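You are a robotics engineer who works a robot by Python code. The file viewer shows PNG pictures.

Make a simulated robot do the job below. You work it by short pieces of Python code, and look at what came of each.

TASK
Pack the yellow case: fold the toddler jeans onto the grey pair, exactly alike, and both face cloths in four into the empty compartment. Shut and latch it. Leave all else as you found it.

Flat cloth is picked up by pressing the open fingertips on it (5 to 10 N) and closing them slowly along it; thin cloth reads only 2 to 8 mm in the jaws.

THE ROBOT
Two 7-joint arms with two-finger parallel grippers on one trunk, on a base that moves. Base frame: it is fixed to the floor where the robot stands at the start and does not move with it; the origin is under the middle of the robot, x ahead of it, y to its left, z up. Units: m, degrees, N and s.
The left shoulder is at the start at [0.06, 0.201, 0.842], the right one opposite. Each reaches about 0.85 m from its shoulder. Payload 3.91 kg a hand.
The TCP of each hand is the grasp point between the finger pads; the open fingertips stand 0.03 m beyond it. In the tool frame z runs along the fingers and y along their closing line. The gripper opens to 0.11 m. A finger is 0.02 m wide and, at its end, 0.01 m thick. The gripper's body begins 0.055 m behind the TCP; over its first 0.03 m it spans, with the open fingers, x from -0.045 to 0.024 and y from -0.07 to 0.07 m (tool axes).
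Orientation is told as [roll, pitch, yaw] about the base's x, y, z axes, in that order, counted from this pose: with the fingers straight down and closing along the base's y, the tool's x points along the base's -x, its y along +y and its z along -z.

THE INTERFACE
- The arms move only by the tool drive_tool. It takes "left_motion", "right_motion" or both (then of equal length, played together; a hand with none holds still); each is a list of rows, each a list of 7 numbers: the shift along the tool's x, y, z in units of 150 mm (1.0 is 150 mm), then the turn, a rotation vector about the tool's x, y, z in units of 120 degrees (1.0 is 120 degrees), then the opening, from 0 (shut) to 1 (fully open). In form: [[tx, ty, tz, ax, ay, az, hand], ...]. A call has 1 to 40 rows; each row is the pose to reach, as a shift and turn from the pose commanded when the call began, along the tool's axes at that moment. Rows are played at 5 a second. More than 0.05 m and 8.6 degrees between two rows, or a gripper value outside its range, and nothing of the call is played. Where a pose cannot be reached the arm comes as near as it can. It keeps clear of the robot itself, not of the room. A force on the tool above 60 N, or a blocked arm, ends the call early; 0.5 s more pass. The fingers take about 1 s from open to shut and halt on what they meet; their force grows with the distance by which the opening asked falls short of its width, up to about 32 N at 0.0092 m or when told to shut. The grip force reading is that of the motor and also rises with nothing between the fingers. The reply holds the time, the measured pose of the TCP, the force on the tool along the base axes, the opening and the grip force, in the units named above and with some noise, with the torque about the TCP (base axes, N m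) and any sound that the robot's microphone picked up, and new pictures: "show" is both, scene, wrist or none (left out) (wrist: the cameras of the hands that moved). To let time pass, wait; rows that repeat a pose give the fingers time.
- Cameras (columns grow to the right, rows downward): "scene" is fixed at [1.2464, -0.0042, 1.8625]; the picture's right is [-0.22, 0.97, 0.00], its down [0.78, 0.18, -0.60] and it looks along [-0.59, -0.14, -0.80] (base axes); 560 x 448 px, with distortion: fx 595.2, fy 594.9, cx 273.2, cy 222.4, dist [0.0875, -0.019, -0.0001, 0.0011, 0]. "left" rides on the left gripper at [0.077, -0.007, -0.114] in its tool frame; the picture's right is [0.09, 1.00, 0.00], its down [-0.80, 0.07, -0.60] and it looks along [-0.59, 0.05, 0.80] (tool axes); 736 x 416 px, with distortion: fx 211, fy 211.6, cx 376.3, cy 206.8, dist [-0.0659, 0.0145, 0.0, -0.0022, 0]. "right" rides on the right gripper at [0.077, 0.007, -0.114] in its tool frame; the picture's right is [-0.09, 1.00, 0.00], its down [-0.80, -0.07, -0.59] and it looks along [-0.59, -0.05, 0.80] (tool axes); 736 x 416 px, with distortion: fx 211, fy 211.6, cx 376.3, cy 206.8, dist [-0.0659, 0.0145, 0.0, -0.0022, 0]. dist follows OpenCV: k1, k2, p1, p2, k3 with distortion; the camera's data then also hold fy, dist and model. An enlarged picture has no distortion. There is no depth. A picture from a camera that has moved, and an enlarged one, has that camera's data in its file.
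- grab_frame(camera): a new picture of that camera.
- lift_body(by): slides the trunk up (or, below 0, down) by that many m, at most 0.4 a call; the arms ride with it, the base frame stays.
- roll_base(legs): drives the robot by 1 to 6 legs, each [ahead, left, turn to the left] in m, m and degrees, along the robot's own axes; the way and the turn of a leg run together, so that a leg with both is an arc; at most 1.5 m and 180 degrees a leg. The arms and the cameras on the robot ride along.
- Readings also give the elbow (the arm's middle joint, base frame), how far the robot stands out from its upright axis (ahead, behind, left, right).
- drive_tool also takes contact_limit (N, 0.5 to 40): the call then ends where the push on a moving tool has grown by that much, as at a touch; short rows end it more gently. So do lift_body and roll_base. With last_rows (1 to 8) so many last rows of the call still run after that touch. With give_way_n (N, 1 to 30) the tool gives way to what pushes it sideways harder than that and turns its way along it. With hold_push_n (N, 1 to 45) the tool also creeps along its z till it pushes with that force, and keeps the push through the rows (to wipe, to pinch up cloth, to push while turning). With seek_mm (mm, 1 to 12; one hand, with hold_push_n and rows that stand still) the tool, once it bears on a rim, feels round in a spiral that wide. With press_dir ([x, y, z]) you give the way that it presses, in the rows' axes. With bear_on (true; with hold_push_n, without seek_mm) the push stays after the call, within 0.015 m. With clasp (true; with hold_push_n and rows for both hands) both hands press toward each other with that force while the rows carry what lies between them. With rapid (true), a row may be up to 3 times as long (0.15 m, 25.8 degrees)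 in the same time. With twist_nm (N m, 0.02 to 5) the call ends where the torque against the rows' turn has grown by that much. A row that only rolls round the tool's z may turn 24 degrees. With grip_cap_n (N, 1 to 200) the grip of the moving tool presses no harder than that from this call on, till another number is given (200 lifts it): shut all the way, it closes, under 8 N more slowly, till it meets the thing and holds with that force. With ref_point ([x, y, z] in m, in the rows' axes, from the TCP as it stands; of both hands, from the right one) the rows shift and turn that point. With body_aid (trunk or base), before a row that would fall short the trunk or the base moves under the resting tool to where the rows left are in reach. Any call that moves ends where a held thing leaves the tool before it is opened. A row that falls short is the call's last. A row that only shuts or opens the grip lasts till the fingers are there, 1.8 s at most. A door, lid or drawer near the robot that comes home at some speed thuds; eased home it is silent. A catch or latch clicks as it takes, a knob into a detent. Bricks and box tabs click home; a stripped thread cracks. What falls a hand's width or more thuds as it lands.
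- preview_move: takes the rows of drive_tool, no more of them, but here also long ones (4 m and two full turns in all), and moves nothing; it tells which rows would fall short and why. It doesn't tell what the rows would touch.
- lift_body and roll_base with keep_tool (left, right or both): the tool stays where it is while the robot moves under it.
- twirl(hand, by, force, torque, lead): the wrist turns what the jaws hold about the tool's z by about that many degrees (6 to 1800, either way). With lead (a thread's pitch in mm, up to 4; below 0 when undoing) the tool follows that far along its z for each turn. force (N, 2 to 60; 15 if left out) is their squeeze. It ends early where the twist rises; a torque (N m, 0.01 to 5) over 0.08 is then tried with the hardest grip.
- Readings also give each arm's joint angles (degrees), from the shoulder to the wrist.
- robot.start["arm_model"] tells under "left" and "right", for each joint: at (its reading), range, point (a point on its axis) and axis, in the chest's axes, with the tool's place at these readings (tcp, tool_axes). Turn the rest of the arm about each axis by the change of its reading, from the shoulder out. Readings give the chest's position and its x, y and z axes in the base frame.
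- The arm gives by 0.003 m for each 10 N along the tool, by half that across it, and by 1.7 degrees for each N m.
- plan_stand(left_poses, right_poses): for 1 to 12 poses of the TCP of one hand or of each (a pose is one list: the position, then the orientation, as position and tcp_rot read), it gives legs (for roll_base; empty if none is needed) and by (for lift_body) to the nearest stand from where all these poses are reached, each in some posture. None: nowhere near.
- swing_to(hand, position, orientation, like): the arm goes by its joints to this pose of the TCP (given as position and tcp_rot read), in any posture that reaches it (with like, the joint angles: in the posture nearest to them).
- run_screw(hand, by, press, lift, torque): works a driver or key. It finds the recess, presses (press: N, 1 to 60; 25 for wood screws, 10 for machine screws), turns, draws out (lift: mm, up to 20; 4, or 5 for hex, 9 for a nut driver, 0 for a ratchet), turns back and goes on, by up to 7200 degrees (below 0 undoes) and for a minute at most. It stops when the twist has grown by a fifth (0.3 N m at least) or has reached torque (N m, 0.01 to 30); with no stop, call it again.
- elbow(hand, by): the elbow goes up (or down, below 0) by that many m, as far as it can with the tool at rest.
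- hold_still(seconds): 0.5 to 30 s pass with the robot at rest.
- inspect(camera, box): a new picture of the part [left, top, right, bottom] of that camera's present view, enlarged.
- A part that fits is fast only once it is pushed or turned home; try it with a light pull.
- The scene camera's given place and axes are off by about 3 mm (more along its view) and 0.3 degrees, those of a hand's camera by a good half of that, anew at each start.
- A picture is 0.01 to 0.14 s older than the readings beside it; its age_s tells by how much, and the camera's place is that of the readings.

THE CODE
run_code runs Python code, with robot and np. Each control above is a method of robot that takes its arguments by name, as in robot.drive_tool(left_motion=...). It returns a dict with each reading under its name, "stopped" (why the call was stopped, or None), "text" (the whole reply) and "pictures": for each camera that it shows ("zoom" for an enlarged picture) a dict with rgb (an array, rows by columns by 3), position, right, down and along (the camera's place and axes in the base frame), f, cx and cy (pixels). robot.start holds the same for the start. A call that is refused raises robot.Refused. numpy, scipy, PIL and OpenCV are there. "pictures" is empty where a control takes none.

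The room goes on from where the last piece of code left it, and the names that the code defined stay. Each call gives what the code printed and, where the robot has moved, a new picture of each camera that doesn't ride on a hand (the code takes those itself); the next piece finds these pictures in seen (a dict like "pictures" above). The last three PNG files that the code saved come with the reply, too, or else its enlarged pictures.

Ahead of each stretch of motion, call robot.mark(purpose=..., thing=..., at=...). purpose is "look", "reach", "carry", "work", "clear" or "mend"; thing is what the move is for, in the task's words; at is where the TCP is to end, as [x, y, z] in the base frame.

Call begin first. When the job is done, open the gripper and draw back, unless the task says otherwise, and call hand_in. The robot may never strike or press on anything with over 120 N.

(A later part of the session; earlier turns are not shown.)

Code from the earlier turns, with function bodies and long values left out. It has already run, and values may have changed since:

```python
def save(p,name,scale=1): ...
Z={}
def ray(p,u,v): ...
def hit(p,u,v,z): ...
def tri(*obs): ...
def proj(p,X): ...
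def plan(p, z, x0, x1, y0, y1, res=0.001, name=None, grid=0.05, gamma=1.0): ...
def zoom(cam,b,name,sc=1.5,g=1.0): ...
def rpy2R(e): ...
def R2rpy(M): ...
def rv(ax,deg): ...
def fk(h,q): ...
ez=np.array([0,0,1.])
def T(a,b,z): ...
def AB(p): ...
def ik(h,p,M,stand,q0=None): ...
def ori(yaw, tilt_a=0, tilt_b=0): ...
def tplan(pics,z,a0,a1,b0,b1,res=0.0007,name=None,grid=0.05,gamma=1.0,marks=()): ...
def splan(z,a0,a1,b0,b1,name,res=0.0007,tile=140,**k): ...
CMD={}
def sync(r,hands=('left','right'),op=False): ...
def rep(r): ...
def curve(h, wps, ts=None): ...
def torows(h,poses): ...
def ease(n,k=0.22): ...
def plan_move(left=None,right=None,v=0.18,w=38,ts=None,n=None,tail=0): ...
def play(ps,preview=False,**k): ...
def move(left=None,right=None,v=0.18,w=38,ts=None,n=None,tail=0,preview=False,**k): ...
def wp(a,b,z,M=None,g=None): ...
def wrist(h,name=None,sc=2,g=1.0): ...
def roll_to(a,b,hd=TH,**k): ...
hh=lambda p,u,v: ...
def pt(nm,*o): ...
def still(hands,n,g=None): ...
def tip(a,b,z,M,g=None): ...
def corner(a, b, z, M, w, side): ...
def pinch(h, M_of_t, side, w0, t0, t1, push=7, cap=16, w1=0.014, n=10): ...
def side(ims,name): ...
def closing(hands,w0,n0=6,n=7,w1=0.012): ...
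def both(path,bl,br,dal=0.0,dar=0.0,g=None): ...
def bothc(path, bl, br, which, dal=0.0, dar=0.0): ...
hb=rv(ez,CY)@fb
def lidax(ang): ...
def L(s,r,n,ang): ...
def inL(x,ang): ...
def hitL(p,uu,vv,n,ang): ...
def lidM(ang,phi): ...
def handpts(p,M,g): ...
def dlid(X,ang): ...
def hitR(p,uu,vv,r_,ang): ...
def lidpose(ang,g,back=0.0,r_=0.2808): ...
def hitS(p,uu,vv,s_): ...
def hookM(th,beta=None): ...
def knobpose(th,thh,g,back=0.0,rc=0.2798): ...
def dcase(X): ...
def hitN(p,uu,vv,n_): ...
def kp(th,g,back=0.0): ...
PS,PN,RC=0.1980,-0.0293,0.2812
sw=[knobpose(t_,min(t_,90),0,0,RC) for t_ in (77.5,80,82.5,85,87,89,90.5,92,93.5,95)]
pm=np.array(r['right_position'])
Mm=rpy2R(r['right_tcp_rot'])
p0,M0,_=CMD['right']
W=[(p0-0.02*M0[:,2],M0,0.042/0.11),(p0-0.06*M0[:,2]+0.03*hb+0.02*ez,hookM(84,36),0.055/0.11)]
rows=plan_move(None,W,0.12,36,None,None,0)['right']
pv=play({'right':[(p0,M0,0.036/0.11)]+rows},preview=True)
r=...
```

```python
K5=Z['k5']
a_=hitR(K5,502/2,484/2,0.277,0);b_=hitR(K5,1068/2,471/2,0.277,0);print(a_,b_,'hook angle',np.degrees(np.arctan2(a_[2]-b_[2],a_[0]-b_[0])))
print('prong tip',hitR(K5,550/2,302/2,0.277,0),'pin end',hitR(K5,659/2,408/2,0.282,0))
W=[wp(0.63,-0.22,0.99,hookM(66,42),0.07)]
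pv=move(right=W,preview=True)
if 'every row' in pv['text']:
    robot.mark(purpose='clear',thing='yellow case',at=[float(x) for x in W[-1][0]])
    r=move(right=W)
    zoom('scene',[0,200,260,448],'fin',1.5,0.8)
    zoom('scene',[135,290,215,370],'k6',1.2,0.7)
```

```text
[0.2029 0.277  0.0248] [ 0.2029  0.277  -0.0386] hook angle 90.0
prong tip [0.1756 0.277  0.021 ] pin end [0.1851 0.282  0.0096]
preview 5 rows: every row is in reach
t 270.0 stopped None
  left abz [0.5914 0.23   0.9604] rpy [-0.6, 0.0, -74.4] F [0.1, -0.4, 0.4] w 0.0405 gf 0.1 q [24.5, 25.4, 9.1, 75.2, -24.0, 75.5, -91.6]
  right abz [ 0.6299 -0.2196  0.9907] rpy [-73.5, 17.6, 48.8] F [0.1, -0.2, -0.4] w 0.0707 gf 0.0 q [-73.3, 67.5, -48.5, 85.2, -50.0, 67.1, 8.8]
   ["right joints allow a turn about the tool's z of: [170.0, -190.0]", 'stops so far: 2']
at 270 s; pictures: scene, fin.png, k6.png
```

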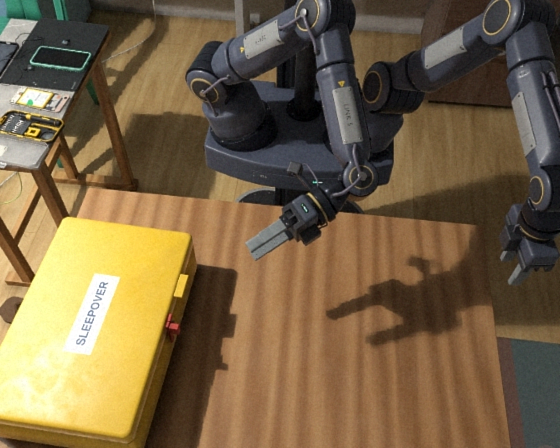

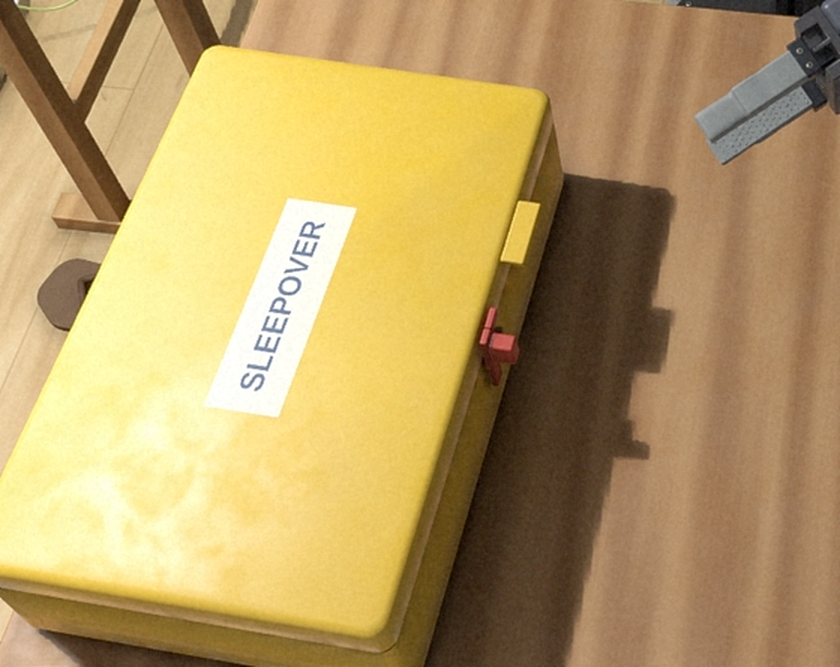

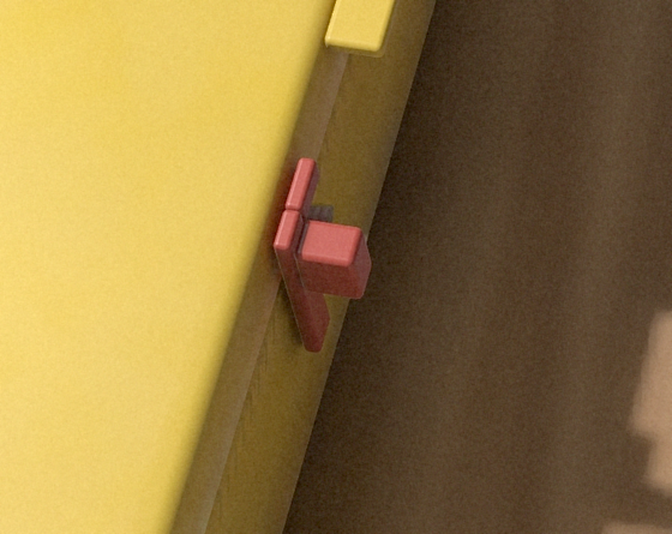

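Request:
hand_in()

```text
Handed in.
```

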